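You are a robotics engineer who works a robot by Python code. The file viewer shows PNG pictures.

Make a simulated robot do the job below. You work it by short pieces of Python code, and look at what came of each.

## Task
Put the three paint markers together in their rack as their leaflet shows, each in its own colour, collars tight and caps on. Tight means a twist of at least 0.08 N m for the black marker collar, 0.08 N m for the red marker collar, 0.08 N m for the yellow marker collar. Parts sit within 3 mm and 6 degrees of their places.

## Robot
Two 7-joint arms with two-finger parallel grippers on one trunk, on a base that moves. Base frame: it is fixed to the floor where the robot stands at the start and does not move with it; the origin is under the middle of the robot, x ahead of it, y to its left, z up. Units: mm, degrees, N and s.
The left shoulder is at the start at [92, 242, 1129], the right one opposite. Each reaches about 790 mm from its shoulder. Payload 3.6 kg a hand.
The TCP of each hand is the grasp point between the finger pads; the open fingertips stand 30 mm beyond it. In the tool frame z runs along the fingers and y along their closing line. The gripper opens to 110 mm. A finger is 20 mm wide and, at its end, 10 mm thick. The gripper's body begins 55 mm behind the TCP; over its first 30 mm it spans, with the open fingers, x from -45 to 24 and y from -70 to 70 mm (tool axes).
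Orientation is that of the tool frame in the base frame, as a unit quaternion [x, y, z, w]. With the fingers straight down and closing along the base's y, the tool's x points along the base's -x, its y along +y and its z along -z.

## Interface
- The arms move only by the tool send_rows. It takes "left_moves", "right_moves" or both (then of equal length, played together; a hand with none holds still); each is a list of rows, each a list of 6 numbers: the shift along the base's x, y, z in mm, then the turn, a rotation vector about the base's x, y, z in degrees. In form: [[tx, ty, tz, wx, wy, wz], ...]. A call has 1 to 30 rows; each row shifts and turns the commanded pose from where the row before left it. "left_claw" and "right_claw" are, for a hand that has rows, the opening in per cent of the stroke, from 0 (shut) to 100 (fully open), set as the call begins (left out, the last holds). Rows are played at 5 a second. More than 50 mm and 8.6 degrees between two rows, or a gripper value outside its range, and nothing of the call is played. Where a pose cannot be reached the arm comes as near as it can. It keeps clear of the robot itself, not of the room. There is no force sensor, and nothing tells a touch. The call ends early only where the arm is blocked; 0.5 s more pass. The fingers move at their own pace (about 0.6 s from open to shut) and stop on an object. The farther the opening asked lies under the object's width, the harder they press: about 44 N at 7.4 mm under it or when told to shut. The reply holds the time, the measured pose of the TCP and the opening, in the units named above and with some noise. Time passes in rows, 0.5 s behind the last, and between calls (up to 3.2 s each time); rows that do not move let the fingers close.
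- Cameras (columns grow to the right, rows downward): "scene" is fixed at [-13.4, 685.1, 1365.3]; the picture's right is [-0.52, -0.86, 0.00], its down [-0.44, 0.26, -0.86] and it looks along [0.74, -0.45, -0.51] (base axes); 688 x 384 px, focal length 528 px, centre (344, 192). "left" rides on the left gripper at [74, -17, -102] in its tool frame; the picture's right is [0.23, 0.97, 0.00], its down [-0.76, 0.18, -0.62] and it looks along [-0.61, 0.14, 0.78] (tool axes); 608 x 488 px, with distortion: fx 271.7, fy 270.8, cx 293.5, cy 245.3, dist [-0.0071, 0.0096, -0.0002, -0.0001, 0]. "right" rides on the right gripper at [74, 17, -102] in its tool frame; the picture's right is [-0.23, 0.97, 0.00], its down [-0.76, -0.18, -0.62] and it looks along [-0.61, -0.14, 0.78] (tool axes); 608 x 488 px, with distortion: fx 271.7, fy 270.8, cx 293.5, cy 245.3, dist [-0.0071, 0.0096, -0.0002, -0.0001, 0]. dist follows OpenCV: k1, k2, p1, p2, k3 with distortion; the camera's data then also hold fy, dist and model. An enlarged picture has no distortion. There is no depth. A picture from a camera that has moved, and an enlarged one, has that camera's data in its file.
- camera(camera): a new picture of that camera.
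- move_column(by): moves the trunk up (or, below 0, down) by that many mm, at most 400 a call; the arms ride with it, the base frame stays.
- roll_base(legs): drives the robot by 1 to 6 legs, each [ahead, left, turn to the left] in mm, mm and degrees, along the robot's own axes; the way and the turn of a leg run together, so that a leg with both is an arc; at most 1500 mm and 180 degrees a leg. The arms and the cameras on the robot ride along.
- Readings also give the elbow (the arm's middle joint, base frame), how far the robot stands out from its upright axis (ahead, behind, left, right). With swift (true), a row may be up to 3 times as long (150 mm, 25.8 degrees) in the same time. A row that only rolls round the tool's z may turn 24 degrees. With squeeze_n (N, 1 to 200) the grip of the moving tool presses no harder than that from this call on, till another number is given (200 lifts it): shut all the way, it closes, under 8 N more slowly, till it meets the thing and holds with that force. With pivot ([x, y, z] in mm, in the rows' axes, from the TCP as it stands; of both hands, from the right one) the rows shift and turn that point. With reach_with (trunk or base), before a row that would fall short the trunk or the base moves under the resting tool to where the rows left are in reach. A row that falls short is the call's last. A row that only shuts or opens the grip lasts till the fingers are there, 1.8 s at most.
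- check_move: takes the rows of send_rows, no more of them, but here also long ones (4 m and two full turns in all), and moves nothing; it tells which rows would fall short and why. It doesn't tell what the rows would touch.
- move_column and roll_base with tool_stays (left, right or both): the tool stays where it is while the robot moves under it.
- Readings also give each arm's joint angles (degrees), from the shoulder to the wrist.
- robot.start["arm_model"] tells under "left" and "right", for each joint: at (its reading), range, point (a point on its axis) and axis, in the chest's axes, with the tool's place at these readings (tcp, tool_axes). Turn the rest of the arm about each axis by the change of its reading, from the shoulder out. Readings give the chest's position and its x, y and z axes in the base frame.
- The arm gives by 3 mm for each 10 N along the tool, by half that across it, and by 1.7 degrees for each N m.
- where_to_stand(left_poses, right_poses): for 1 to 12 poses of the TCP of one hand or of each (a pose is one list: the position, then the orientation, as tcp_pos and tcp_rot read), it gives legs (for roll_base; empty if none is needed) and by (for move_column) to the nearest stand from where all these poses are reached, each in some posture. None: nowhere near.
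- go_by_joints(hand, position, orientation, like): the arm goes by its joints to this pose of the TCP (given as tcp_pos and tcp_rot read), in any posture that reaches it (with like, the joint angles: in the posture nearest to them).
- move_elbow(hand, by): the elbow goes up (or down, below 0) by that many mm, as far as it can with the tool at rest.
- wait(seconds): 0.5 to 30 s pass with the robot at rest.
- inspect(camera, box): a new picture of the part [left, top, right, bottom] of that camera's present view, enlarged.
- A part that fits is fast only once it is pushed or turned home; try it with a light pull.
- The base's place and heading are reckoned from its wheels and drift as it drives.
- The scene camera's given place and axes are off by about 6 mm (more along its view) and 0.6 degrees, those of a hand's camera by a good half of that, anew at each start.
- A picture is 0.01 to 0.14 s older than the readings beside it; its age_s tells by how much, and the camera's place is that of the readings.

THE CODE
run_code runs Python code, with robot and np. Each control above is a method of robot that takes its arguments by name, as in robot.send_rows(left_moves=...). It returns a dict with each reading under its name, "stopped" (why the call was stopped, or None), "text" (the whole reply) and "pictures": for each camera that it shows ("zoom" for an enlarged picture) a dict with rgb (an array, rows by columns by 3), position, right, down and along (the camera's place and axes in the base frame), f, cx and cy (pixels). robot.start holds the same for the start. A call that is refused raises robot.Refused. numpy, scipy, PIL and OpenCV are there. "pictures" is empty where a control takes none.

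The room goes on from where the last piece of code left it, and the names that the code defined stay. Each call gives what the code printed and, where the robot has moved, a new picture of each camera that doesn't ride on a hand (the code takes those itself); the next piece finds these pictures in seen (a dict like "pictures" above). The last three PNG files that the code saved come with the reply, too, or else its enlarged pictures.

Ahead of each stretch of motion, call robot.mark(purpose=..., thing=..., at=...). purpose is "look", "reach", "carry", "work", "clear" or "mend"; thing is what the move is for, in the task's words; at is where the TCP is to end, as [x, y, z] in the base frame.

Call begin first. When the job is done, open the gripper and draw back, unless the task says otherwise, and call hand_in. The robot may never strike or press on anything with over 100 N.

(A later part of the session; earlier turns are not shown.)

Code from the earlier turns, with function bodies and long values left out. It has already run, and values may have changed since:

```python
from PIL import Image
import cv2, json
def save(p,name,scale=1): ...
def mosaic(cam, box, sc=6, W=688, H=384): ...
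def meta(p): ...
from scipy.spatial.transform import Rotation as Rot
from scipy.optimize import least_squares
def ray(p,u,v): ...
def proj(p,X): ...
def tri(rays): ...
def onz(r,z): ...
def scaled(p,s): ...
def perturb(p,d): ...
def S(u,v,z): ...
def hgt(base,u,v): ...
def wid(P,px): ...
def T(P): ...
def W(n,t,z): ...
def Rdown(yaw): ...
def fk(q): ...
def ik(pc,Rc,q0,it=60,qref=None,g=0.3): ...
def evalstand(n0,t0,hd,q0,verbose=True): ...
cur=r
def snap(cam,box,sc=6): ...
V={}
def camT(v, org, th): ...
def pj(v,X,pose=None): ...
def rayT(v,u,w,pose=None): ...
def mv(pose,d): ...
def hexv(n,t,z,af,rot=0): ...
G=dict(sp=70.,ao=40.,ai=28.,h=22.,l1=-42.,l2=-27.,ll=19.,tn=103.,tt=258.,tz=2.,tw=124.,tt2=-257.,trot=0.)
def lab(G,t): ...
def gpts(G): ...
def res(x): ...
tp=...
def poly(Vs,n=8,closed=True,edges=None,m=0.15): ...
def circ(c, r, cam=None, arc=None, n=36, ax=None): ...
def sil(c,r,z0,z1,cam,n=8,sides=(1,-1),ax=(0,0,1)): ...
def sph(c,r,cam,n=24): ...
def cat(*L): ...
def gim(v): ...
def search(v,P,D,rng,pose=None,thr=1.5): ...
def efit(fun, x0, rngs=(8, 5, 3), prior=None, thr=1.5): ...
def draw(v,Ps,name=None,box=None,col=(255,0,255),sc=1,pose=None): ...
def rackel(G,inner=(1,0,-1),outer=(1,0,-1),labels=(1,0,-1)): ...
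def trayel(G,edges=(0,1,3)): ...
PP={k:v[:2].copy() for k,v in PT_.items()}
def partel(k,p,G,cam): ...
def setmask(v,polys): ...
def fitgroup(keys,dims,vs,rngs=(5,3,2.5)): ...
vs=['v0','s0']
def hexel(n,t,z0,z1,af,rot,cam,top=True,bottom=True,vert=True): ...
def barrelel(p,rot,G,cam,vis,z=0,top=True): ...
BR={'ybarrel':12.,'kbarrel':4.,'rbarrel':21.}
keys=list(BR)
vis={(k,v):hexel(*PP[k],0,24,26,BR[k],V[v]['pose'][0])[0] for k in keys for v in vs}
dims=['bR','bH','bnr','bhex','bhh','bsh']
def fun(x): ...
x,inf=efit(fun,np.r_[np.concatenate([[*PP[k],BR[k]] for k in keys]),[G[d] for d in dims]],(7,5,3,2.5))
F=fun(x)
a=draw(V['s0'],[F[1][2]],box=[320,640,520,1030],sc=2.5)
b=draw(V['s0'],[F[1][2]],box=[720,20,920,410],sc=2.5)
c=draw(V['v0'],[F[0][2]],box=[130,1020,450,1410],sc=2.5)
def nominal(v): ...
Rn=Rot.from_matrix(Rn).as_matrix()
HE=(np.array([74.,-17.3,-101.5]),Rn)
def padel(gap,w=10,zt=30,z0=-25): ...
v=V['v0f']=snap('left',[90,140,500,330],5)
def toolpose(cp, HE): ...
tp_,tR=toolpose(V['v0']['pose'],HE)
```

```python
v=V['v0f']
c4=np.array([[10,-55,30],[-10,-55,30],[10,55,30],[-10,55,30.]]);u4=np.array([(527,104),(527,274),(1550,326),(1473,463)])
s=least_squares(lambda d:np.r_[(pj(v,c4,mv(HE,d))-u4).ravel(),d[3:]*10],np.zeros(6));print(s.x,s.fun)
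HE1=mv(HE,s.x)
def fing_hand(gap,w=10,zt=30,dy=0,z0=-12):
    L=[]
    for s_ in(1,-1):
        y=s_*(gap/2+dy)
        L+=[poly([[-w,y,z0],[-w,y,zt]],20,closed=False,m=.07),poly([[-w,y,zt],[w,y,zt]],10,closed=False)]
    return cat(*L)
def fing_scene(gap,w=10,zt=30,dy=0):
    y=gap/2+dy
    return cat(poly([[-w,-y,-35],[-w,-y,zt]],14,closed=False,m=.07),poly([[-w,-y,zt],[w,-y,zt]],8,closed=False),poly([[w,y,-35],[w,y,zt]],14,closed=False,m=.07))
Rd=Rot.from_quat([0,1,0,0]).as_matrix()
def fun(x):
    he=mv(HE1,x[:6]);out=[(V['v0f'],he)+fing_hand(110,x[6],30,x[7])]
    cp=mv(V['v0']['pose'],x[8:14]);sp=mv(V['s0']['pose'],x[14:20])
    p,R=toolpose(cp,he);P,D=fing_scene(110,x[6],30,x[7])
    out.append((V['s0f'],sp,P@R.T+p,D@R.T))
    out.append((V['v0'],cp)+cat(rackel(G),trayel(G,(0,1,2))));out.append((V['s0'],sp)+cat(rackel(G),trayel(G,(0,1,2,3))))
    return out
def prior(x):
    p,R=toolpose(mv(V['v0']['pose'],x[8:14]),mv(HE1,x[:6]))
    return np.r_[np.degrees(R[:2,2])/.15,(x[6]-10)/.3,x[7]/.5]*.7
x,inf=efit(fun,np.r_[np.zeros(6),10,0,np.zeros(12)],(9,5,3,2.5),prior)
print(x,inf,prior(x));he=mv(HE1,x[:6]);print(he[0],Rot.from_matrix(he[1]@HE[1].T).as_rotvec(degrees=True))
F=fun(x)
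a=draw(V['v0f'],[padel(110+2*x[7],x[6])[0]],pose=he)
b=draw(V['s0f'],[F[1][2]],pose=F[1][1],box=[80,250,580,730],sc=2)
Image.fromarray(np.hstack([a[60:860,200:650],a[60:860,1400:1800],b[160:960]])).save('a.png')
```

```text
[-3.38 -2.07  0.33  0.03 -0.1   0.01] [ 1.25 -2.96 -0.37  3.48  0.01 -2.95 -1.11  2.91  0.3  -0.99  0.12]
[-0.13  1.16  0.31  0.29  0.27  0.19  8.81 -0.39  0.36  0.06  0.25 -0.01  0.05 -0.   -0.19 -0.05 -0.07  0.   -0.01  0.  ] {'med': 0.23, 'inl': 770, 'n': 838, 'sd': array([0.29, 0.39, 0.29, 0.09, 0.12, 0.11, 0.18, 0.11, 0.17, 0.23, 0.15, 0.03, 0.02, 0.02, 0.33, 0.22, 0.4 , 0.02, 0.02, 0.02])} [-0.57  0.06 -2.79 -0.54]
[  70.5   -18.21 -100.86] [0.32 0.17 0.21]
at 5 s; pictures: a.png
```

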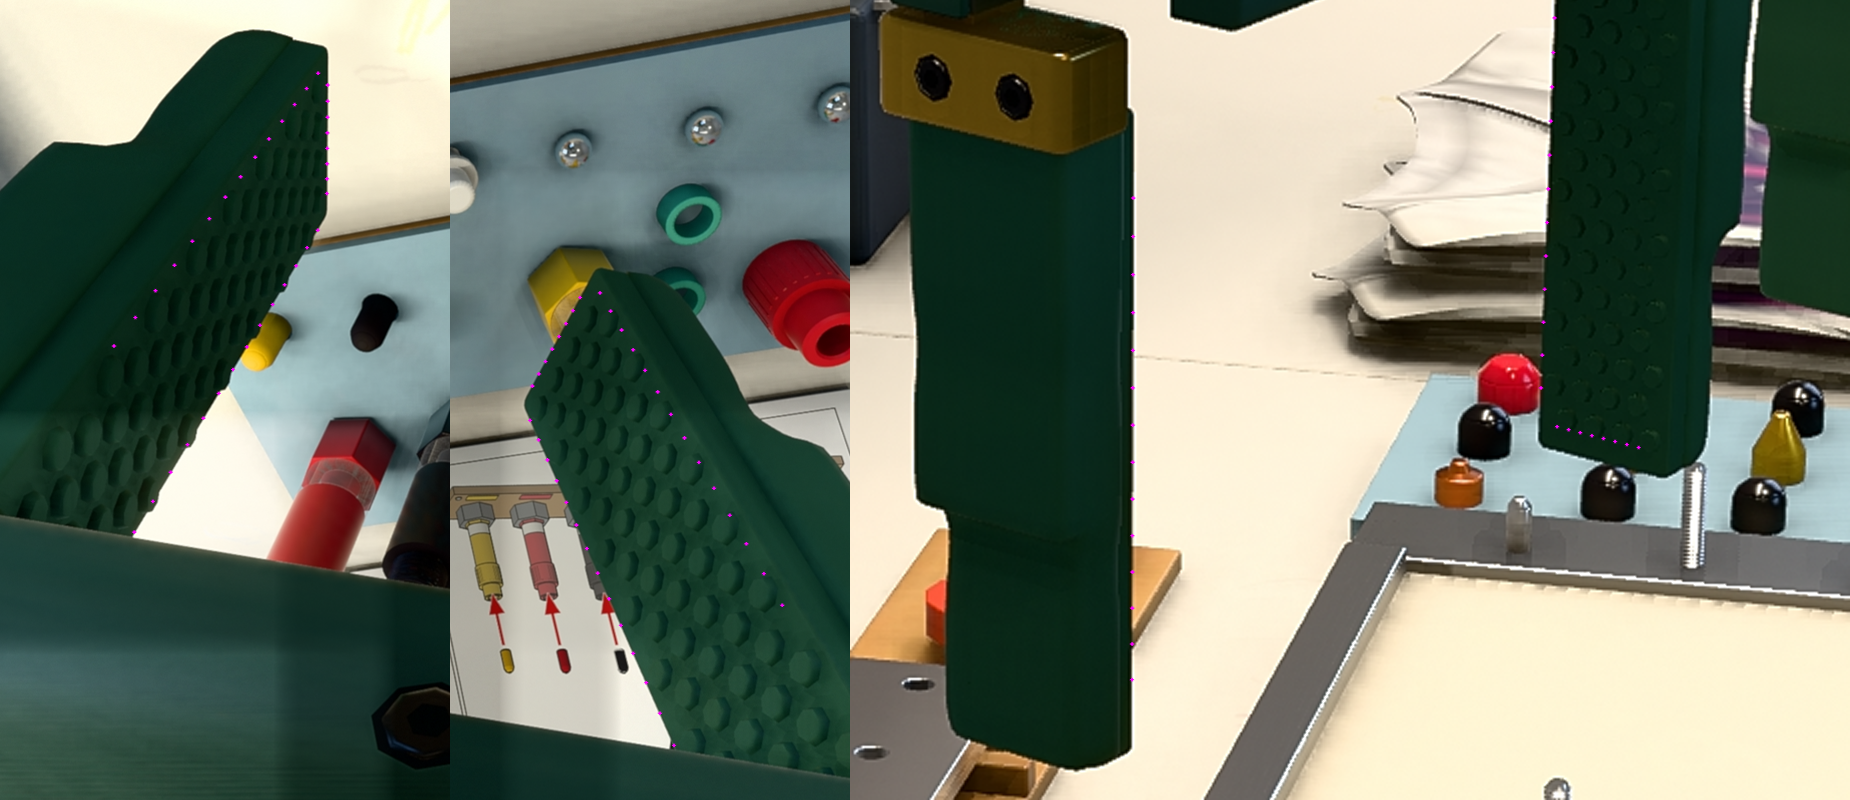

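```python
def fing_hand(gap,w=10,zt=30,dy=0,z0=-12,wf=None):
    L=[];wf=w if wf is None else wf
    for s_ in(1,-1):
        y=s_*(gap/2+dy)
        L+=[poly([[-wf,y,z0],[-wf,y,zt]],20,closed=False,m=.07),poly([[-w,y,zt],[w,y,zt]],12,closed=False)]
    return cat(*L)
def fun(x):
    he=mv(HE1,x[:6]);out=[(V['v0f'],he)+fing_hand(110,10,30,x[7],wf=x[6])]
    cp=mv(V['v0']['pose'],x[8:14]);sp=mv(V['s0']['pose'],x[14:20])
    p,R=toolpose(cp,he);P,D=fing_scene(110,x[20],30,x[7])
    out.append((V['s0f'],sp,P@R.T+p,D@R.T))
    out.append((V['v0'],cp)+cat(rackel(G),trayel(G,(0,1,2))));out.append((V['s0'],sp)+cat(rackel(G),trayel(G,(0,1,2,3))))
    return out
x0=x.copy()
best=None
# shift the camera back along its view by 2.3 mm and widen the pads to match
x0=np.r_[x0,9.5];x0[:3]-=2.3*np.array([-.5,.12,.86]);x0[7]=.45;x0[6]=9.5
x,inf=efit(fun,x0,(6,4,3,2.5),prior)
print(x,inf,prior(x));he=mv(HE1,x[:6]);print(he[0],Rot.from_matrix(he[1]@HE[1].T).as_rotvec(degrees=True))
F=fun(x)
a=draw(V['v0f'],[padel(110+2*x[7],10)[0]],pose=he)
b=draw(V['s0f'],[F[1][2]],pose=F[1][1],box=[80,250,580,730],sc=2)
im=np.hstack([a[60:860,200:650],a[60:860,1400:1800],b[160:960]])
Image.fromarray((255*(im/255.)**.6).astype(np.uint8)).save('a.png')
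print(toolpose(F[2][1],he)[0])
```

```text
[ 1.17  0.54 -3.13  0.25  0.25  0.16  9.64  1.07  0.05 -0.    0.03  0.    0.01 -0.   -0.09 -0.03  0.01  0.   -0.    0.   11.23] {'med': 0.19, 'inl': 763, 'n': 842, 'sd': array([0.43, 0.38, 0.31, 0.09, 0.13, 0.1 , 0.42, 0.12, 0.27, 0.23, 0.21, 0.03, 0.04, 0.02, 0.34, 0.21, 0.41, 0.02, 0.02, 0.02, 0.22])} [-0.5  -0.01 -0.84  1.49]
[  71.79  -18.83 -104.3 ] [0.28 0.15 0.17]
[-22.39   9.58 322.38]
at 5 s; pictures: a.png
```

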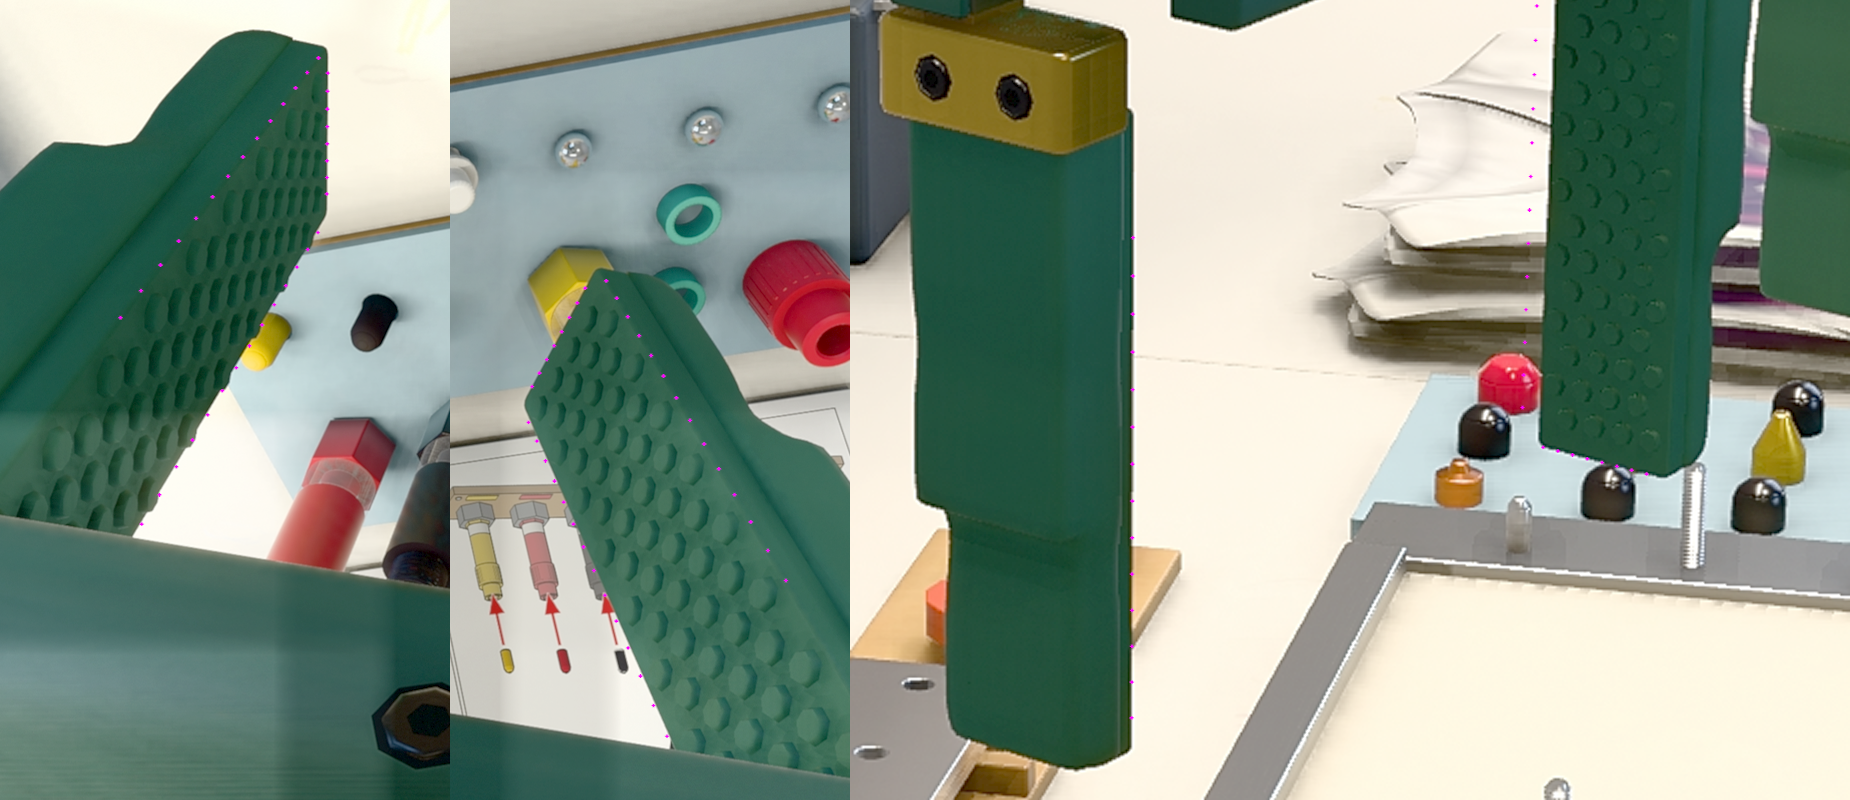

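```python
HE2=(np.array([71.2,-18.5,-102.5]),he[1]);HEc=HE2
p,R=toolpose(V['v0']['pose'],HEc)
def yawof(R): return np.degrees(np.arctan2(-R[1,0],-R[0,0]))
def RT(yaw): return Rot.from_euler('z',yaw,degrees=True).as_matrix()@Rd
psi=yawof(R);THD=yawof(Rot.from_quat(cur['left_tcp_rot']).as_matrix())-psi
def Rz(a): return Rot.from_euler('z',a,degrees=True).as_matrix()
ORG=np.array(cur['left_tcp_pos'])-Rz(THD)@p
print(p,psi,THD,ORG)
CMD=np.r_[p,psi]      # commanded pose, table frame: n,t,z,yaw
def Bs(P): return ORG+Rz(THD)@np.asarray(P[:3],float)
def Tb(P): return Rz(-THD)@(np.asarray(P,float)-ORG)
def path(wps,vmax=200.,acc=450.,blend=30.,start=None,vend=None,wy=5.):
    # smooth path through way points (n,t,z,yaw); corners are rounded
    P=[np.array(CMD if start is None else start,float)]+[np.array(w,float) for w in wps]
    sc=np.array([1,1,1,wy]);P=[p*sc for p in P];pts=[P[0]]
    for i in range(1,len(P)-1):
        a,b,c=P[i-1],P[i],P[i+1];la,lc=np.linalg.norm(b-a),np.linalg.norm(c-b)
        bl=blend[i-1] if np.ndim(blend) else blend
        ra=min(bl,la*(.5 if i>1 else .7));rc=min(bl,lc*(.5 if i<len(P)-2 else .7))
        s_,e_=b+(a-b)*ra/la,b+(c-b)*rc/lc
        for u in np.linspace(0,1,15): pts.append((1-u)**2*s_+2*u*(1-u)*b+u*u*e_)
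    pts.append(P[-1]);pts=np.array(pts);L=np.r_[0,np.cumsum(np.linalg.norm(np.diff(pts,axis=0),axis=1))];D=L[-1]
    if D<1e-6: return np.array([P[-1]/sc])
    v=min(vmax,np.sqrt(D*acc));ta=v/acc;Tt=D/v+ta;N=max(1,int(np.ceil(Tt/.2)));t=np.linspace(0,Tt,N+1)[1:]
    s=np.where(t<ta,.5*acc*t*t,np.where(t<Tt-ta,v*(t-ta/2),D-.5*acc*(Tt-t)**2))
    return np.stack([np.interp(s,L,pts[:,j]) for j in range(4)],1)/sc
def torows(Q,start=None):
    d=np.diff(np.vstack([CMD if start is None else start,Q]),axis=0)
    return [[*map(float,Rz(THD)@x[:3]),0.,0.,float(x[3])] for x in d]
HIST=[]
def play(Q,gap=None,**kw):
    global CMD,cur
    Q=np.atleast_2d(Q);assert len(Q)<=30,len(Q)
    if gap is not None: kw['left_claw']=float(gap/1.1)
    r=robot.send_rows(left_moves=torows(Q),**kw);CMD=Q[-1].copy();cur=r
    R=Rot.from_quat(r['left_tcp_rot']).as_matrix();m=Tb(r['left_tcp_pos']);Rt=Rz(-THD)@R
    ang=Rot.from_matrix(Rt@RT(CMD[3]).T).as_rotvec(degrees=True)
    HIST.append(dict(cmd=CMD.copy(),r={k:r[k] for k in r if k!='pictures'}))
    print('t',r['time'],'cmd',CMD,'read-cmd',m-CMD[:3],ang,'gap',r['left_finger_gap'],'q',np.round(r['left_joint angles']),'STOP:'+str(r['stopped']) if r['stopped'] else '')
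    if r['stopped']: print(r['text'])
    return r
def go(wps,gap=None,sq=None,**kw):
    return play(path(wps,**kw),gap,**({} if sq is None else {'squeeze_n':sq}))
def mark(purpose,thing,P): robot.mark(purpose=purpose,thing=thing,at=[float(round(x,1)) for x in Bs(P)])
Q=path([[*PP['ybarrel'],144,-10]])
print(len(Q))
print(robot.check_move(left_moves=torows(Q))['text'])
tour=np.array([[*PP['ybarrel'],144,-10],[*PP['ybarrel'],82,-10],[*PP['ybarrel'],150,-10],[0,-70,150,-25],[0,-70,82,-25],[0,-70,170,-25],[*PP['rbarrel'],150,-10],[*PP['rbarrel'],82,-10],[*PP['rbarrel'],170,-10],[0,70,170,-25],[131,231,100,-20],[131,231,31,-20],[197,224,35,-20],[197,224,100,-20],[0,70,200,-20]])
print(robot.check_move(left_moves=torows(tour))['text'])
```

```text
[-23.1    9.52 324.17] -24.214360654136406 46.36208133980183 [622.23 306.65 790.63]
11
every row is in reach
left hand would fall short: row 7, 8, 9 (row 7: joint 1, 2 at its end (1 is at the shoulder); short by 11.0 mm and 1.0 degrees; another posture of the arm reaches the last pose; with reach_with the robot looks for a place from which the rows are in reach)
at 5 s; pictures: scene
```

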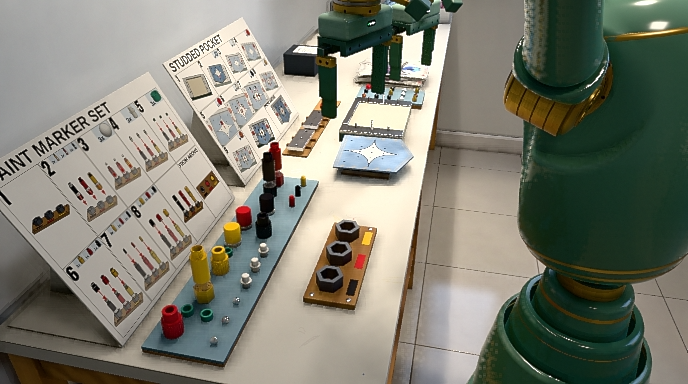

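```python
def chest(r=None):
    r=r or cur;return np.array(r['chest position']),Rot.from_matrix(np.array(r['chest axes']).T).as_matrix()
def ikT(P,q0,**kw):
    Cc,Cr=chest();return ik(Cr.T@(Bs(P)-Cc),Cr.T@Rz(THD)@RT(P[3]),q0,**kw)
def fkT(q):
    Cc,Cr=chest();p,R,P,A=fk(q);return Tb(Cc+Cr@p),Rz(-THD)@Cr@R,Tb(Cc+Cr@P[3])
qc=np.array(cur['left_joint angles']);print(fkT(qc)[0])
for P in tour:
    q,e,_=ikT(P,[85,65,-80,70,120,-100,60]);print(P,np.round(q),round(e,1),fkT(q)[2].round())
Pm=np.array([150,125,215,-12.])
qm,e,_=ikT(Pm,[85,65,-80,70,120,-100,60]);print(qm,e)
for u in np.linspace(0,1,9):
    p,R,el=fkT(qc+(qm-qc)*u);print(p.round(),np.degrees(np.arccos(-R[2,2])).round(),el.round())
```

```text
[-22.97   9.64 326.35]
[183.43 148.17 144.   -10.  ] [  85.   80.  -71.   81.  123. -112.   51.] 0.0 [-90. 242. 325.]
[183.43 148.17  82.   -10.  ] [  72.   78.  -66.   79.  116. -101.   45.] 0.0 [-89. 239. 306.]
[183.43 148.17 150.   -10.  ] [  86.   80.  -71.   81.  124. -114.   52.] 0.0 [-90. 242. 327.]
[  0. -70. 150. -25.] [  99.   73.  -87.  132.  126. -111.   95.] 0.0 [-59. 213. 336.]
[  0. -70.  82. -25.] [  81.   71.  -82.  131.  110. -104.   91.] 0.0 [-61. 212. 299.]
[  0. -70. 170. -25.] [ 105.   72.  -89.  132.  130. -113.   96.] 0.0 [-59. 213. 347.]
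[ 187.69 -220.85  150.    -10.  ] [  97.   33.  -82.   70.  123. -115.   90.] 0.0 [ 24.  17. 323.]
[ 187.69 -220.85   82.    -10.  ] [  87.   32.  -78.   69.  112. -110.   85.] 0.0 [ 19.  14. 278.]
[ 187.69 -220.85  170.    -10.  ] [ 100.   33.  -83.   70.  126. -117.   91.] 0.0 [ 25.  17. 336.]
[  0.  70. 170. -25.] [  59.  103.  -49.  132.  128. -101.   62.] 0.0 [-185.  291.  388.]
[131. 231. 100. -20.] [ 67.  94. -67.  85. 121. -94.  24.] 0.0 [-149.  280.  345.]
[131. 231.  31. -20.] [ 57.  90. -67.  81. 116. -80.  18.] 0.0 [-135.  272.  328.]
[197. 224.  35. -20.] [ 59.  75. -56.  61. 113. -95.  16.] 0.0 [-87. 232. 282.]
[197. 224. 100. -20.] [  71.   79.  -61.   65.  118. -105.   22.] 0.0 [-91. 241. 309.]
[  0.  70. 200. -20.] [  51.  106.  -37.  131.  134. -102.   67.] 0.0 [-189.  288.  410.]
[ 102.22   83.24  -78.9    91.59  135.61 -127.22   65.83] 5.871130604261872e-14
[-23.  10. 326.] 0.0 [-230.  205.  569.]
[ -1.  54. 331.] 5.0 [-241.  242.  533.]
[ 17.  93. 323.] 9.0 [-244.  269.  493.]
[ 34. 123. 303.] 11.0 [-236.  288.  451.]
[ 53. 141. 278.] 12.0 [-220.  297.  413.]
[ 73. 147. 251.] 12.0 [-196.  296.  380.]
[ 97. 144. 229.] 10.0 [-166.  288.  358.]
[123. 135. 216.] 6.0 [-135.  272.  346.]
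[150. 125. 215.] 0.0 [-103.  252.  346.]
at 5 s; pictures: none, as the robot has not moved
```

```python
Pm=np.array([160,135,200,-12.])
qm,e,_=ikT(Pm,[85,65,-80,70,120,-100,60])
mark('reach','yellow marker barrel',[*PP['ybarrel'],82])
r=robot.go_by_joints(hand='left',position=[float(x) for x in Bs(Pm)],orientation=[float(x) for x in Rot.from_matrix(Rz(THD)@RT(Pm[3])).as_quat()],like=[float(x) for x in qm])
print(r['text']);cur=r;CMD=Pm.copy();print(Tb(r['left_tcp_pos'])-Pm[:3])
HIST.append(dict(cmd=CMD.copy(),r={k:r[k] for k in r if k!='pictures'}))
print(robot.check_move(left_moves=torows(tour))['text'])
def campose(P,he=None):
    he=he or HEc;R=RT(P[3]);return np.asarray(P[:3])+R@he[0],R@he[1]
V['v1']=v=snap('left',[60,10,560,330],4);v['pose']=campose(CMD);v['cmd']=CMD.copy()
draw(v,[rackel(G)[0],trayel(G,(0,1,2,3))[0]]+[partel(p,PP[p],G,v['pose'][0])[0] for p in PP if 'barrel' not in p],'a.png',sc=.8)
```

```text
time: 7.6
left_tcp_pos: [635.0, 514.8, 990.5]
left_tcp_rot: [-0.294, 0.956, -0.001, 0.0]
left_finger_gap: 110.0
left_joint angles: [93.6, 82.4, -71.8, 88.0, 132.5, -124.9, 61.2]
left_elbow: [371.6, 405.0, 1125.6]
right_tcp_pos: [783.3, 46.7, 1070.4]
right_tcp_rot: [-0.193, 0.981, 0.0, -0.001]
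right_finger_gap: 110.1
right_joint angles: [127.8, 2.9, -94.0, 93.1, -96.7, 104.4, -124.3]
right_elbow: [860.3, -233.2, 1265.5]
trunk travel left (down, up): [-246.0, 517.0]
robot x, y, heading: [428.9, -164.8, 22.0]
stands out: [505.0, 314.0, 621.0, 301.0]
chest position: [495.7, -134.5, 1133.1]
chest axes: [[0.9075, 0.3695, -0.1996], [-0.3771, 0.9262, -0.0002], [0.1848, 0.0755, 0.9799]]
[-0.55 -0.59 -0.13]
every row is in reach
at 8 s; pictures: scene, a.png
```

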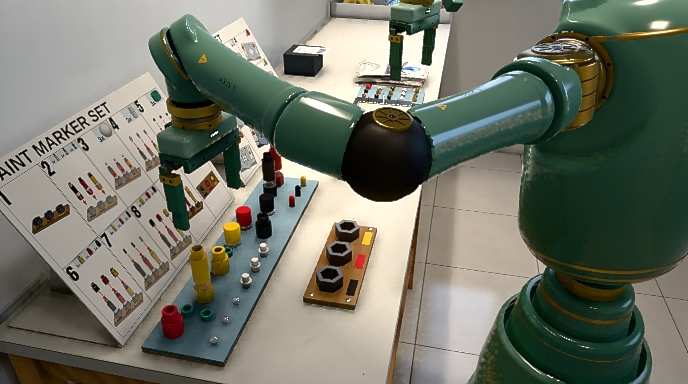

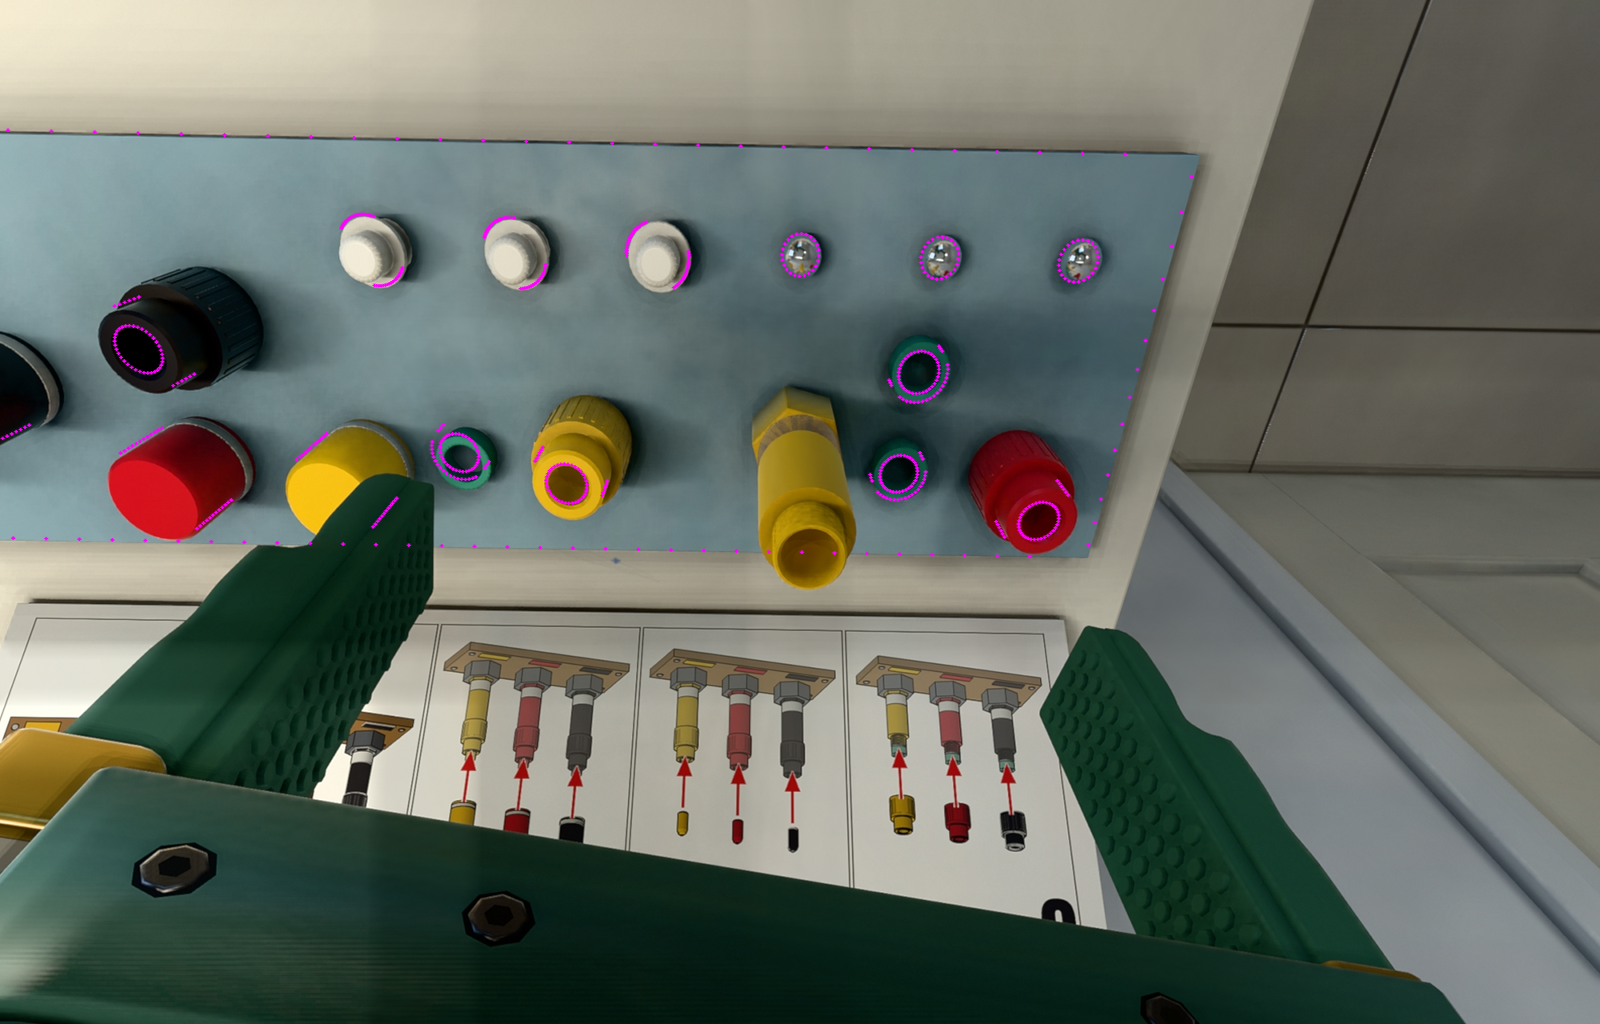

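```python
def hull(v,P,pose=None): return cv2.convexHull(pj(v,P,pose).astype(np.float32)).reshape(-1,2)
def boxpts(xr,yr,zr): return np.array([[x,y,z] for x in xr for y in yr for z in zr],float)
def automask(v,extra=[]):
    g=v['gap']/2;ps=[]
    for s_ in(1,-1):
        ps+=[hull(v,boxpts((-11,11),(s_*(g-.5),s_*(g+11.5)),(-50,31)),HEc),hull(v,boxpts((-12,12),(s_*g,s_*(g+19)),(-55,8)),HEc)]
    ps.append(hull(v,boxpts((-45,25),(-75,75),(-85,-54)),HEc))
    for P in extra: ps.append(hull(v,P,HEc))
    setmask(v,ps)
automask(V['v1'])
V['s1f']=snap('scene',[145,120,255,240],6);V['s1f']['pose']=V['s0']['pose']
PK=[k for k in PP]
def anyel(k,p,g,cam,rot=None,vis=None):
    if 'barrel' in k:
        c=lambda h:np.array([p[0],p[1],h]);A=hexv(*p,3,g['bhex'],rot);B=hexv(*p,g['bhh'],g['bhex'],rot);L=[]
        for i in range(6):
            if vis[i]: L.append(poly(B,4,edges=[i]))
            if vis[i] or vis[i-1]: L.append(poly([A[i],B[i]],6,closed=False))
        return cat(*L,sil(c(0),g['bR'],42,80,cam,8),circ(c(g['bH']),g['bnr']),circ(c(g['bsh']),g['bR'],cam,'near'))
    return partel(k,p,g,cam)
def visof(k,cam): return hexel(*PP[k],0,24,26,BR[k],cam)[0] if 'barrel' in k else None
def statics(cam,keys,g=None,pp=None,br=None,vis=None,rack=True):
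    g=g or G;pp=pp or PP;br=br or BR
    return cat(*([rackel(g)] if rack else []),trayel(g,(0,1,2,3)),*[anyel(k,pp[k],g,cam,br.get(k),vis[k] if vis else visof(k,cam)) for k in keys])
def pnp(v,keys,rngs=(8,5,3,2.5),sp=3,sr=.4,els=None):
    P,D=els if els is not None else statics(v['pose'][0],keys);p0=v['pose']
    x,inf=efit(lambda x:[(v,mv(p0,x),P,D)],np.zeros(6),rngs,lambda x:np.r_[x[:3]/sp,x[3:]/sr]*.3)
    v['pose']=mv(p0,x);return x,inf
print(pnp(V['v1'],PK))
vs=['v0','v1','s0']
VIS={v:{k:visof(k,V[v]['pose'][0]) for k in PK} for v in vs}
dims=['ao','ai','h','l1','l2','ll','tn','tt','tz','tw','tt2','ringR','ringr','ringh','colR','colr','colh','ballr','ballz','flR','flz','capR','nibr','bR','bH','bnr','bhex','bhh','bsh']
nP=len(PK);nb=list(BR)
def unpack(x):
    i=6*len(vs);g=dict(G);g.update(zip(dims,x[i:i+len(dims)]));i+=len(dims)
    pp={k:x[i+2*j:i+2*j+2] for j,k in enumerate(PK)};i+=2*nP
    return [mv(V[v]['pose'],x[6*j:6*j+6]) for j,v in enumerate(vs)],g,pp,dict(zip(nb,x[i:i+3]))
def fun(x):
    ps,g,pp,br=unpack(x)
    return [(V[v],p)+statics(p[0],PK,g,pp,br,VIS[v]) for v,p in zip(vs,ps)]
x0=np.r_[np.zeros(6*len(vs)),[G[d] for d in dims],np.concatenate([PP[k] for k in PK]),[BR[k] for k in nb]]
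import time;t0=time.time()
x,inf=efit(fun,x0,(4,2.5));print(time.time()-t0,inf['med'],inf['inl'],inf['n'])
ps,g,pp,br=unpack(x);print(x[:18].reshape(3,6),inf['sd'][:18].reshape(3,6))
print({k:round(float(g[k]),2) for k in dims},{k:pp[k].round(2).tolist() for k in pp},br)
```

```text
(array([-0.77,  0.41, -0.8 , -0.15, -0.12, -0.19]), {'med': 0.32, 'inl': 609, 'n': 1310, 'sd': array([0.24, 0.2 , 0.09, 0.04, 0.05, 0.01])})
69.09331703186035 0.23 2788 3950
[[-0.65  0.46 -0.19 -0.06 -0.09 -0.04]
 [-0.12 -0.25 -0.02  0.02 -0.06  0.  ]
 [-0.86  0.21  0.57  0.02 -0.05  0.02]] [[0.43 0.31 0.26 0.04 0.06 0.02]
 [0.35 0.24 0.27 0.04 0.07 0.02]
 [0.46 0.42 0.57 0.02 0.04 0.01]]
{'ao': 39.84, 'ai': 27.4, 'h': 21.83, 'l1': -44.86, 'l2': -30.82, 'll': 20.1, 'tn': 104.64, 'tt': 259.87, 'tz': -0.27, 'tw': 124.97, 'tt2': -259.92, 'ringR': 9.15, 'ringr': 6.41, 'ringh': 10.11, 'colR': 11.1, 'colr': 6.21, 'colh': 43.22, 'ballr': 5.58, 'ballz': 4.41, 'flR': 9.15, 'flz': 12.01, 'capR': 14.27, 'nibr': 5.82, 'bR': 12.83, 'bH': 98.94, 'bnr': 8.22, 'bhex': 26.43, 'bhh': 25.53, 'bsh': 84.59} {'valve1': [131.06, 104.92], 'valve2': [131.06, 62.94], 'valve3': [131.04, 20.94], 'ycap': [197.02, 0.05], 'rcap': [197.08, -56.04], 'kcap': [171.14, -111.63], 'ball1': [131.02, 231.18], 'ball2': [130.99, 189.22], 'ball3': [130.92, 147.23], 'rcollar': [197.08, 223.92], 'ycollar': [187.93, 77.03], 'kcollar': [151.71, -38.31], 'ring1': [162.38, 186.36], 'ring3': [190.93, 35.11], 'rnib': [131.19, -147.13], 'knib': [131.2, -189.17], 'ring2': [195.28, 184.03], 'ynib': [131.21, -231.18], 'ybarrel': [183.76, 147.83], 'kbarrel': [186.93, -174.42], 'rbarrel': [188.13, -221.55]} {'ybarrel': np.float64(14.431890474396791), 'kbarrel': np.float64(1.434343241162302), 'rbarrel': np.float64(21.95314837916977)}
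at 8 s; pictures: 125_zoom.png, 126_zoom.png, 127_zoom.png
```

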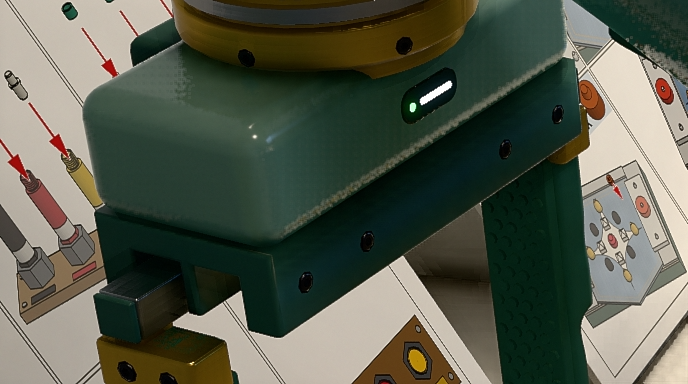

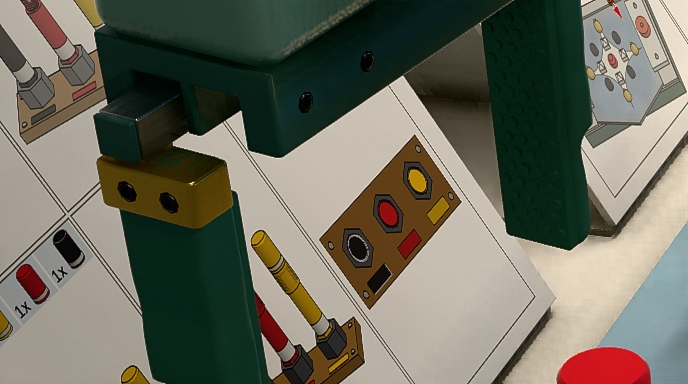

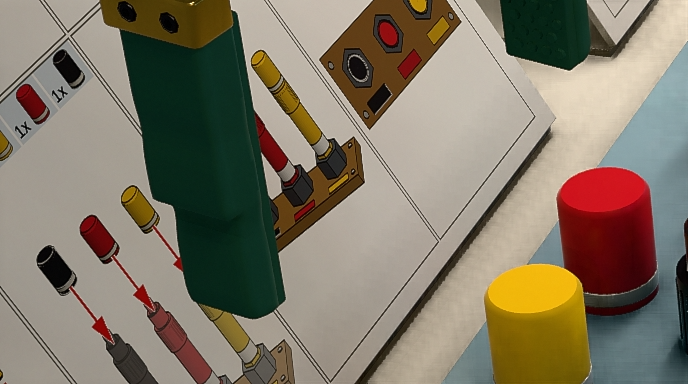

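```python
for v_,p_ in zip(vs,ps): V[v_]['pose']=p_
G=g;PP=pp;BR=br
SP=V['s0']['pose'];V['s0f']['pose']=SP;V['s1f']['pose']=SP
V['v1f']={k:V['v1'][k] for k in V['v1'] if k!='mask'}
def fun(x):
    he=mv(HEc,x[:6]);out=[(V[k],he)+fing_hand(110,10,30,x[7],wf=x[6]) for k in('v0f','v1f')]
    for j,(a,b) in enumerate([('v0','s0f'),('v1','s1f')]):
        p,R=toolpose(mv(V[a]['pose'],x[9+6*j:15+6*j]),he);P,D=fing_scene(110,x[8],30,x[7])
        out.append((V[b],SP,P@R.T+p,D@R.T))
    return out
def prior(x):
    r=[(x[6]-9.5)/.5,(x[8]-9.5)/.5,x[7]/.5]
    for j,a in enumerate(['v0','v1']):
        p,R=toolpose(mv(V[a]['pose'],x[9+6*j:15+6*j]),mv(HEc,x[:6]));r+=list(np.degrees(R[:2,2])/.15)+list(x[9+6*j:12+6*j]/.3)+list(x[12+6*j:15+6*j]/.04)
    return np.array(r)*.7
x,inf=efit(fun,np.r_[np.zeros(6),9.3,.3,9.3,np.zeros(12)],(12,8,5,3,2.5),prior,thr=4)
print(x,inf['med'],inf['inl'],inf['n'],prior(x));he=mv(HEc,x[:6]);print(he[0],Rot.from_matrix(he[1]@HE[1].T).as_rotvec(degrees=True))
F=fun(x)
a=draw(V['v0f'],[F[0][2]],pose=he)
b=draw(V['s0f'],[F[2][2]],box=[80,330,580,730],sc=2);c=draw(V['s1f'],[F[3][2]],box=[110,240,620,690],sc=2)
im=np.hstack([a[60:860,300:600],a[60:860,1400:1700],b[:,200:],c[100:]])
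Image.fromarray((255*(im/255.)**.6).astype(np.uint8)).save('a.png')
for k in('v0','v1'):
    p,R=toolpose(V[k]['pose'],he);print(p,Rot.from_matrix(R@RT(yawof(R)).T).as_rotvec(degrees=True),yawof(R),Tb(V[k]['tcp']))
```

```text
[ 0.68 -0.32 -1.24 -0.01 -0.1  -0.01  9.49  0.89  9.82 -0.82  0.02 -0.12  0.01 -0.01  0.    0.12  0.02  0.06  0.    0.    0.  ] 0.1 211 200 [-0.02  0.45  1.24 -0.43 -0.1  -1.92  0.04 -0.29  0.11 -0.19  0.03  0.34 -0.54  0.29  0.06  0.13  0.04  0.07  0.01]
[  71.88  -18.82 -103.74] [0.27 0.05 0.16]
[-23.02   9.89 322.75] [-0.03  0.1   0.  ] -24.262701216107306 [-23.1    9.52 324.17]
[159.99 134.86 198.04] [-0.12 -0.08 -0.  ] -12.200228408055338 [159.45 134.41 199.87]
at 8 s; pictures: none, as the robot has not moved
```

```python
im2=cv2.resize((255*(im/255.)**.6).astype(np.uint8),None,fx=.7,fy=.7,interpolation=cv2.INTER_AREA);Image.fromarray(im2).save('b.png')
HEc=he
# re-anchor: the commanded pose (base frame) stays, its table coordinates follow the measurement
def anchor(p,yaw=None):
    global ORG,CMD
    b=Bs(CMD);ORG=b-Rz(THD)@p;CMD=np.r_[p,CMD[3]]
THD+=0.13;CMD[3]-=0.13
b=np.array([622.23,306.65,790.63])+Rz(THD-0.13)@Pm[:3];p=toolpose(V['v1']['pose'],HEc)[0];ORG=b-Rz(THD)@p;CMD[:3]=p
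print(ORG,THD,CMD)
ONTRAY=list(PP)
def look(name,box=[60,10,560,330],sc=4,keys=None,extra=[],out='a.png',dsc=.6,fit=True):
    v=snap('left',box,sc);v['pose']=campose(CMD);v['cmd']=CMD.copy();automask(v,extra);V[name]=v
    keys=ONTRAY if keys is None else keys
    if fit:
        x,inf=pnp(v,keys)
        p,R=toolpose(v['pose'],HEc);v['tool']=(p,R)
        print(name,'tool-cmd',p-CMD[:3],'rot',Rot.from_matrix(R@RT(CMD[3]).T).as_rotvec(degrees=True),inf['med'],inf['inl'],'sd',inf['sd'][:3])
    if out: draw(v,[statics(v['pose'][0],keys)[0]],out,sc=dsc)
    return v
go([[*PP['ybarrel'],143,-10]],gap=46)
v=look('v2')
V['s2f']=snap('scene',[160,160,255,260],6);V['s2f']['pose']=SP
p,R=v['tool'];draw(V['s2f'],[fing_scene(46,9.8,30,.9)[0]@R.T+p],'c.png')
```

```text
[622.61 306.73 792.59] 46.492081339801835 [159.99 134.86 198.04 -12.13]
t 9.6 cmd [183.76 147.83 143.   -10.  ] read-cmd [-1.09 -1.73  0.21] [ 0.    0.   -0.24] gap 46.0 q [  87.   80.  -73.   81.  124. -112.   52.] 
v2 tool-cmd [ 0.03 -1.   -0.06] rot [-0.01 -0.06 -0.1 ] 0.3 538 sd [0.15 0.11 0.06]
at 10 s; pictures: scene, b.png, a.png, c.png
```

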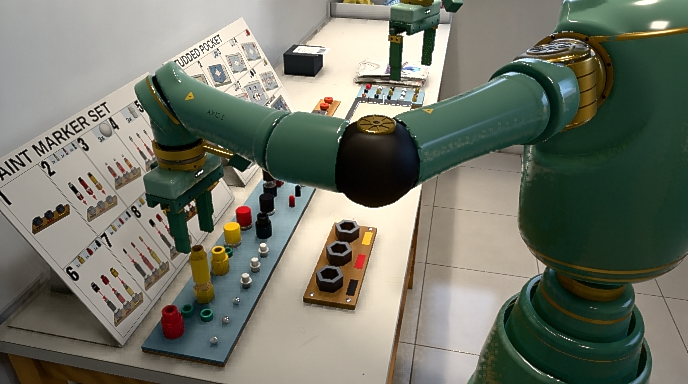

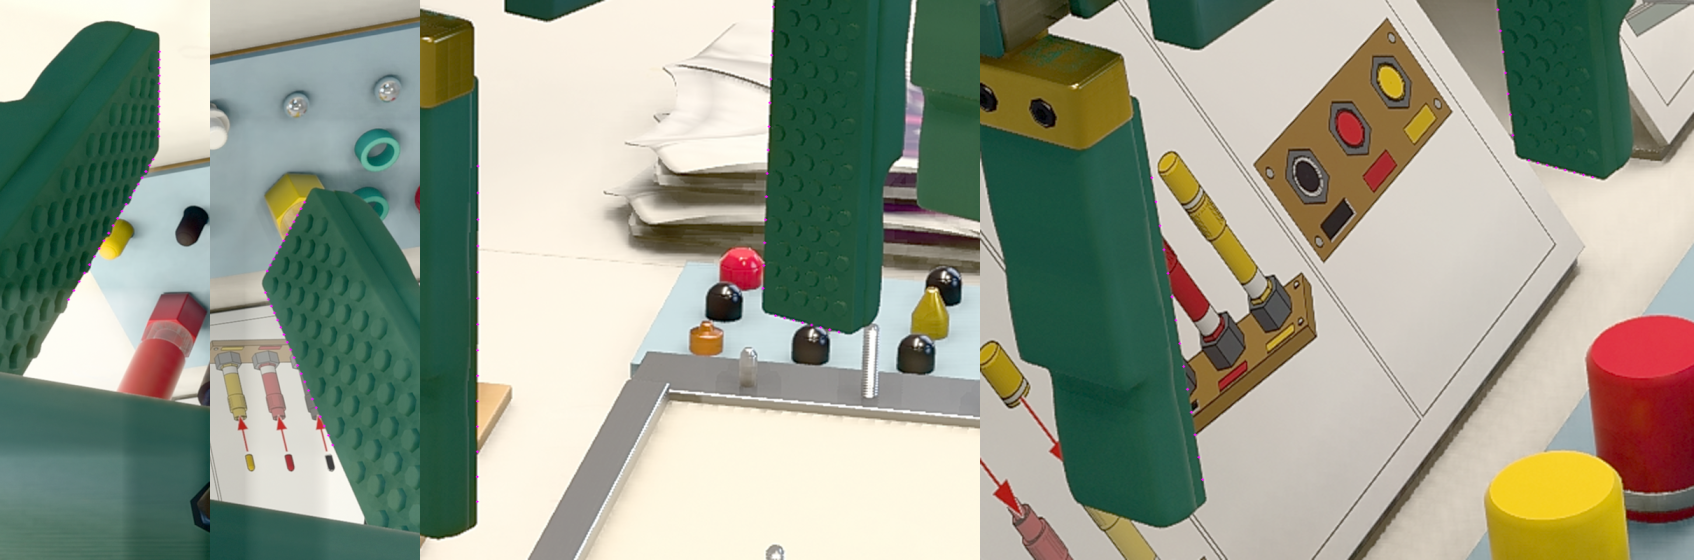

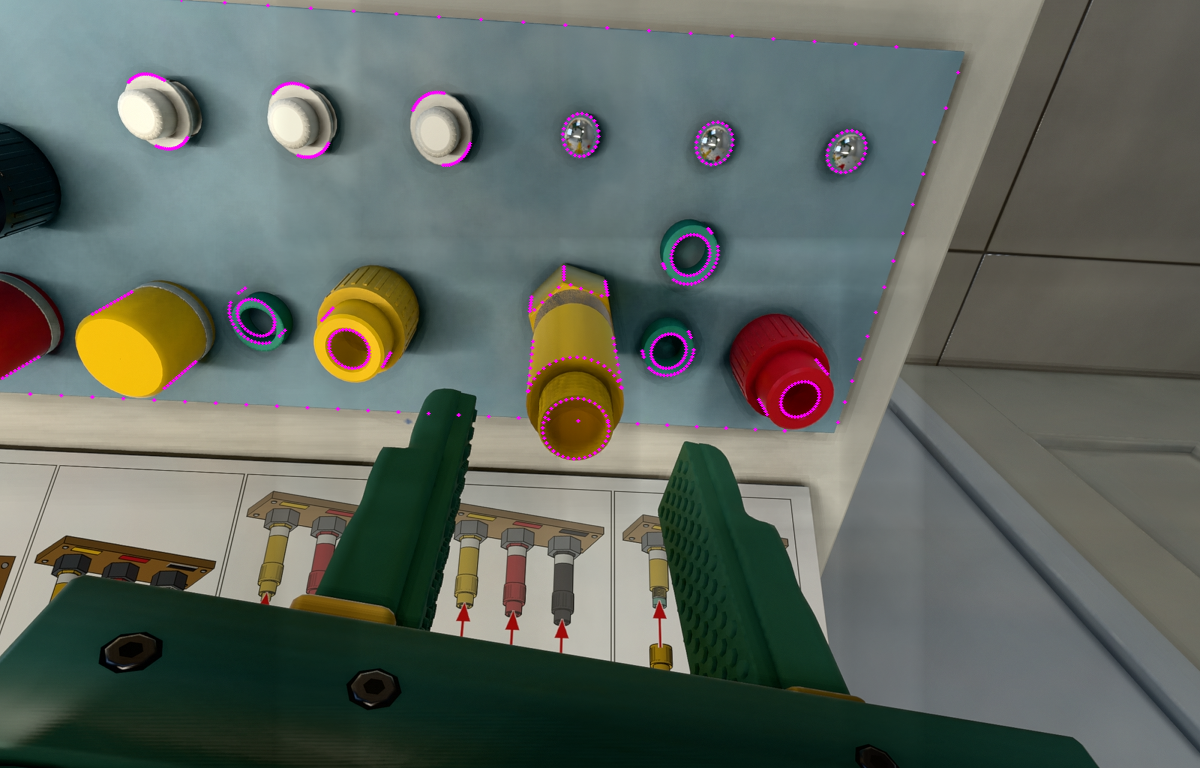

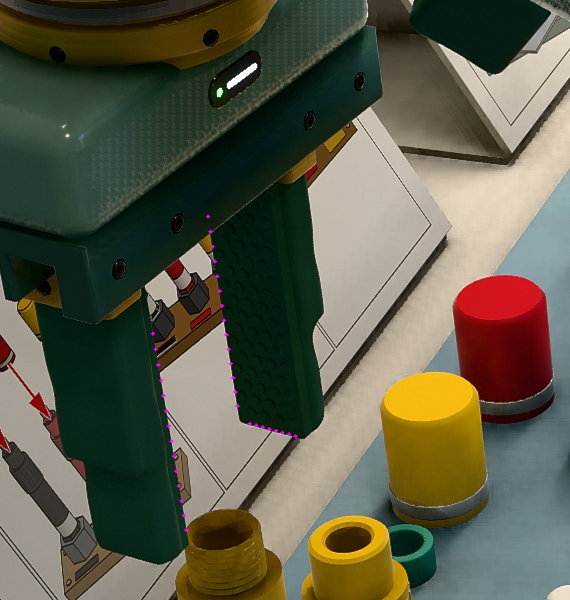

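```python
def grip(force,gap=0):
    return play([CMD.copy()],gap,squeeze_n=force)
go([[PP['ybarrel'][0],PP['ybarrel'][1]+.8,82,-10]],vmax=120,acc=300)
v=look('v3',out=None)
grip(20)
ONTRAY.remove('ybarrel')
v=look('v4',extra=[boxpts((-16,16),(-16,16),(-20,84))],dsc=.7)
```

```text
t 10.8 cmd [183.76 148.63  82.   -10.  ] read-cmd [-0.53  0.08 -0.39] [ 0.05  0.1  -0.24] gap 46.0 q [  79.   79.  -74.   79.  118. -100.   45.] 
v3 tool-cmd [-0.01 -0.43  0.36] rot [ 0.04  0.01 -0.14] 0.34 464 sd [0.09 0.07 0.04]
t 12.4 cmd [183.76 148.63  82.   -10.  ] read-cmd [0.68 0.4  0.21] [-0.05  0.16 -0.13] gap 24.9 q [  79.   78.  -74.   79.  118. -100.   45.] 
v4 tool-cmd [ 0.72 -0.49  1.14] rot [-0.04  0.16 -0.17] 0.27 393 sd [0.13 0.11 0.06]
at 12 s; pictures: scene, a.png
```

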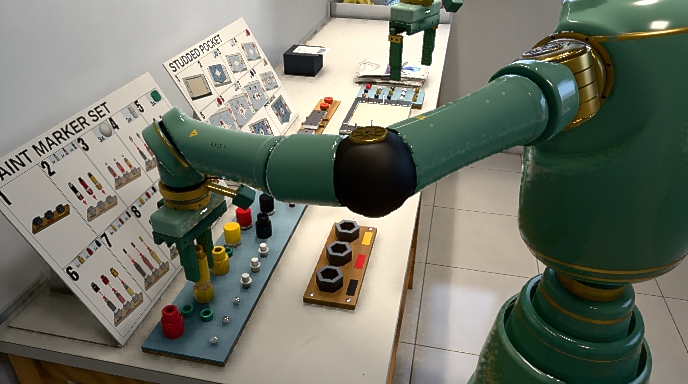

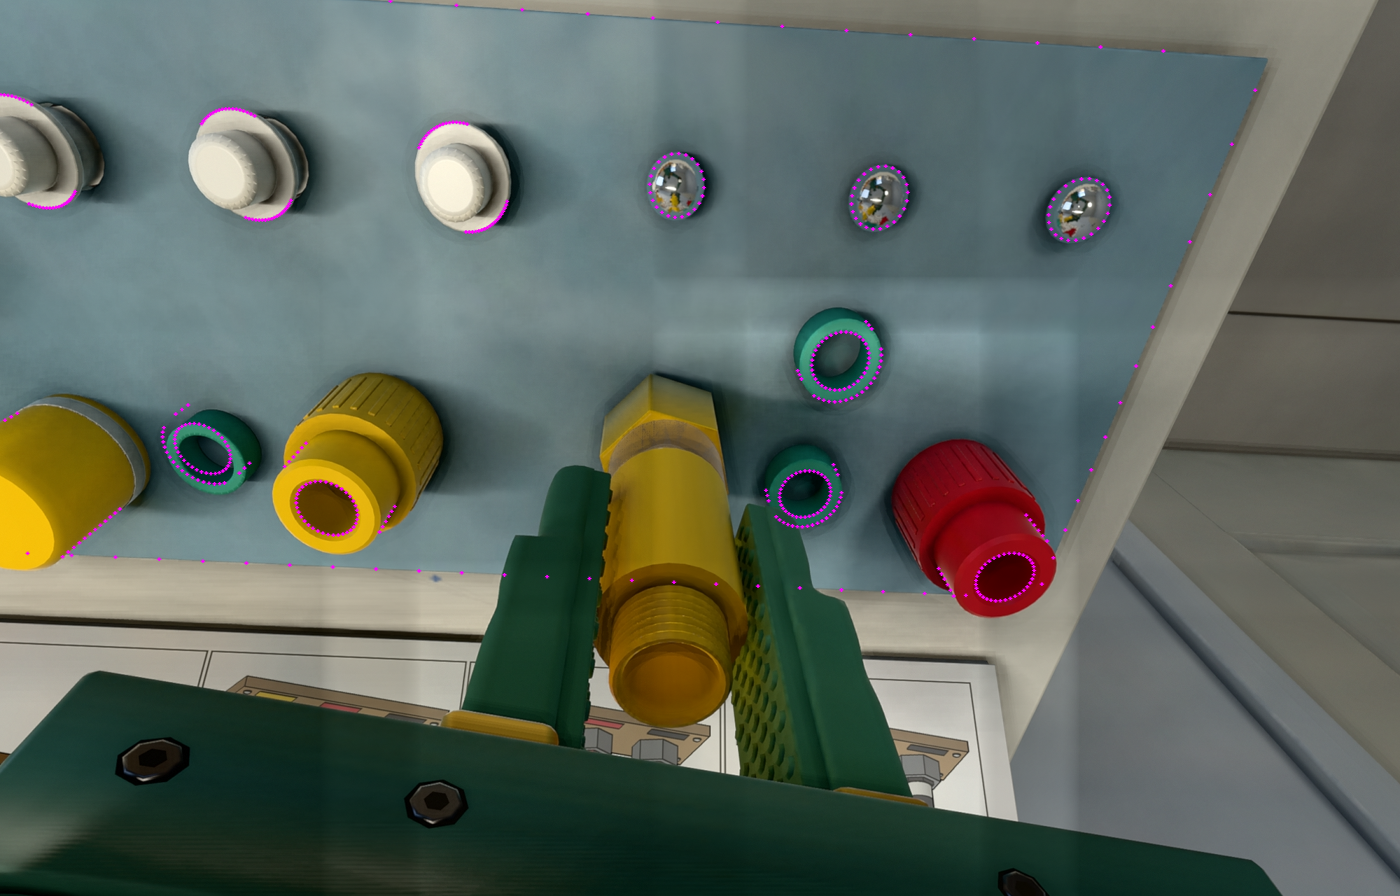

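```python
mark('carry','yellow marker barrel',[0,-70,82])
go([[183.8,148.6,140,-10],[0,-70,135,-24.3],[0,-70,111,-24.3]],blend=[30,20])
v=look('v5',extra=[boxpts((-16,16),(-16,16),(-20,84))],keys=[],dsc=.7)
def sview(name,P,half=(40,40),sc=6):
    u=pj(V['s0'],np.asarray(P[:3],float),SP)/6+[135,135]
    v=snap('scene',[u[0]-half[0],u[1]-half[1],u[0]+half[0],u[1]+half[1]],sc);v['pose']=SP;V[name]=v;return v
s_=sview('s5',[0,-70,50],(40,55));draw(s_,[rackel(G)[0]],'b.png',sc=1.5)
```

```text
t 15.1 cmd [  0.  -70.  111.  -24.3] read-cmd [-0.99  0.41  0.11] [0.16 0.03 0.18] gap 24.9 q [  84.   72.  -78.  131.  118. -109.   94.] 
v5 tool-cmd [0.49 0.13 0.77] rot [0.15 0.02 0.14] 0.32 229 sd [0.14 0.26 0.17]
at 15 s; pictures: scene, a.png, b.png
```

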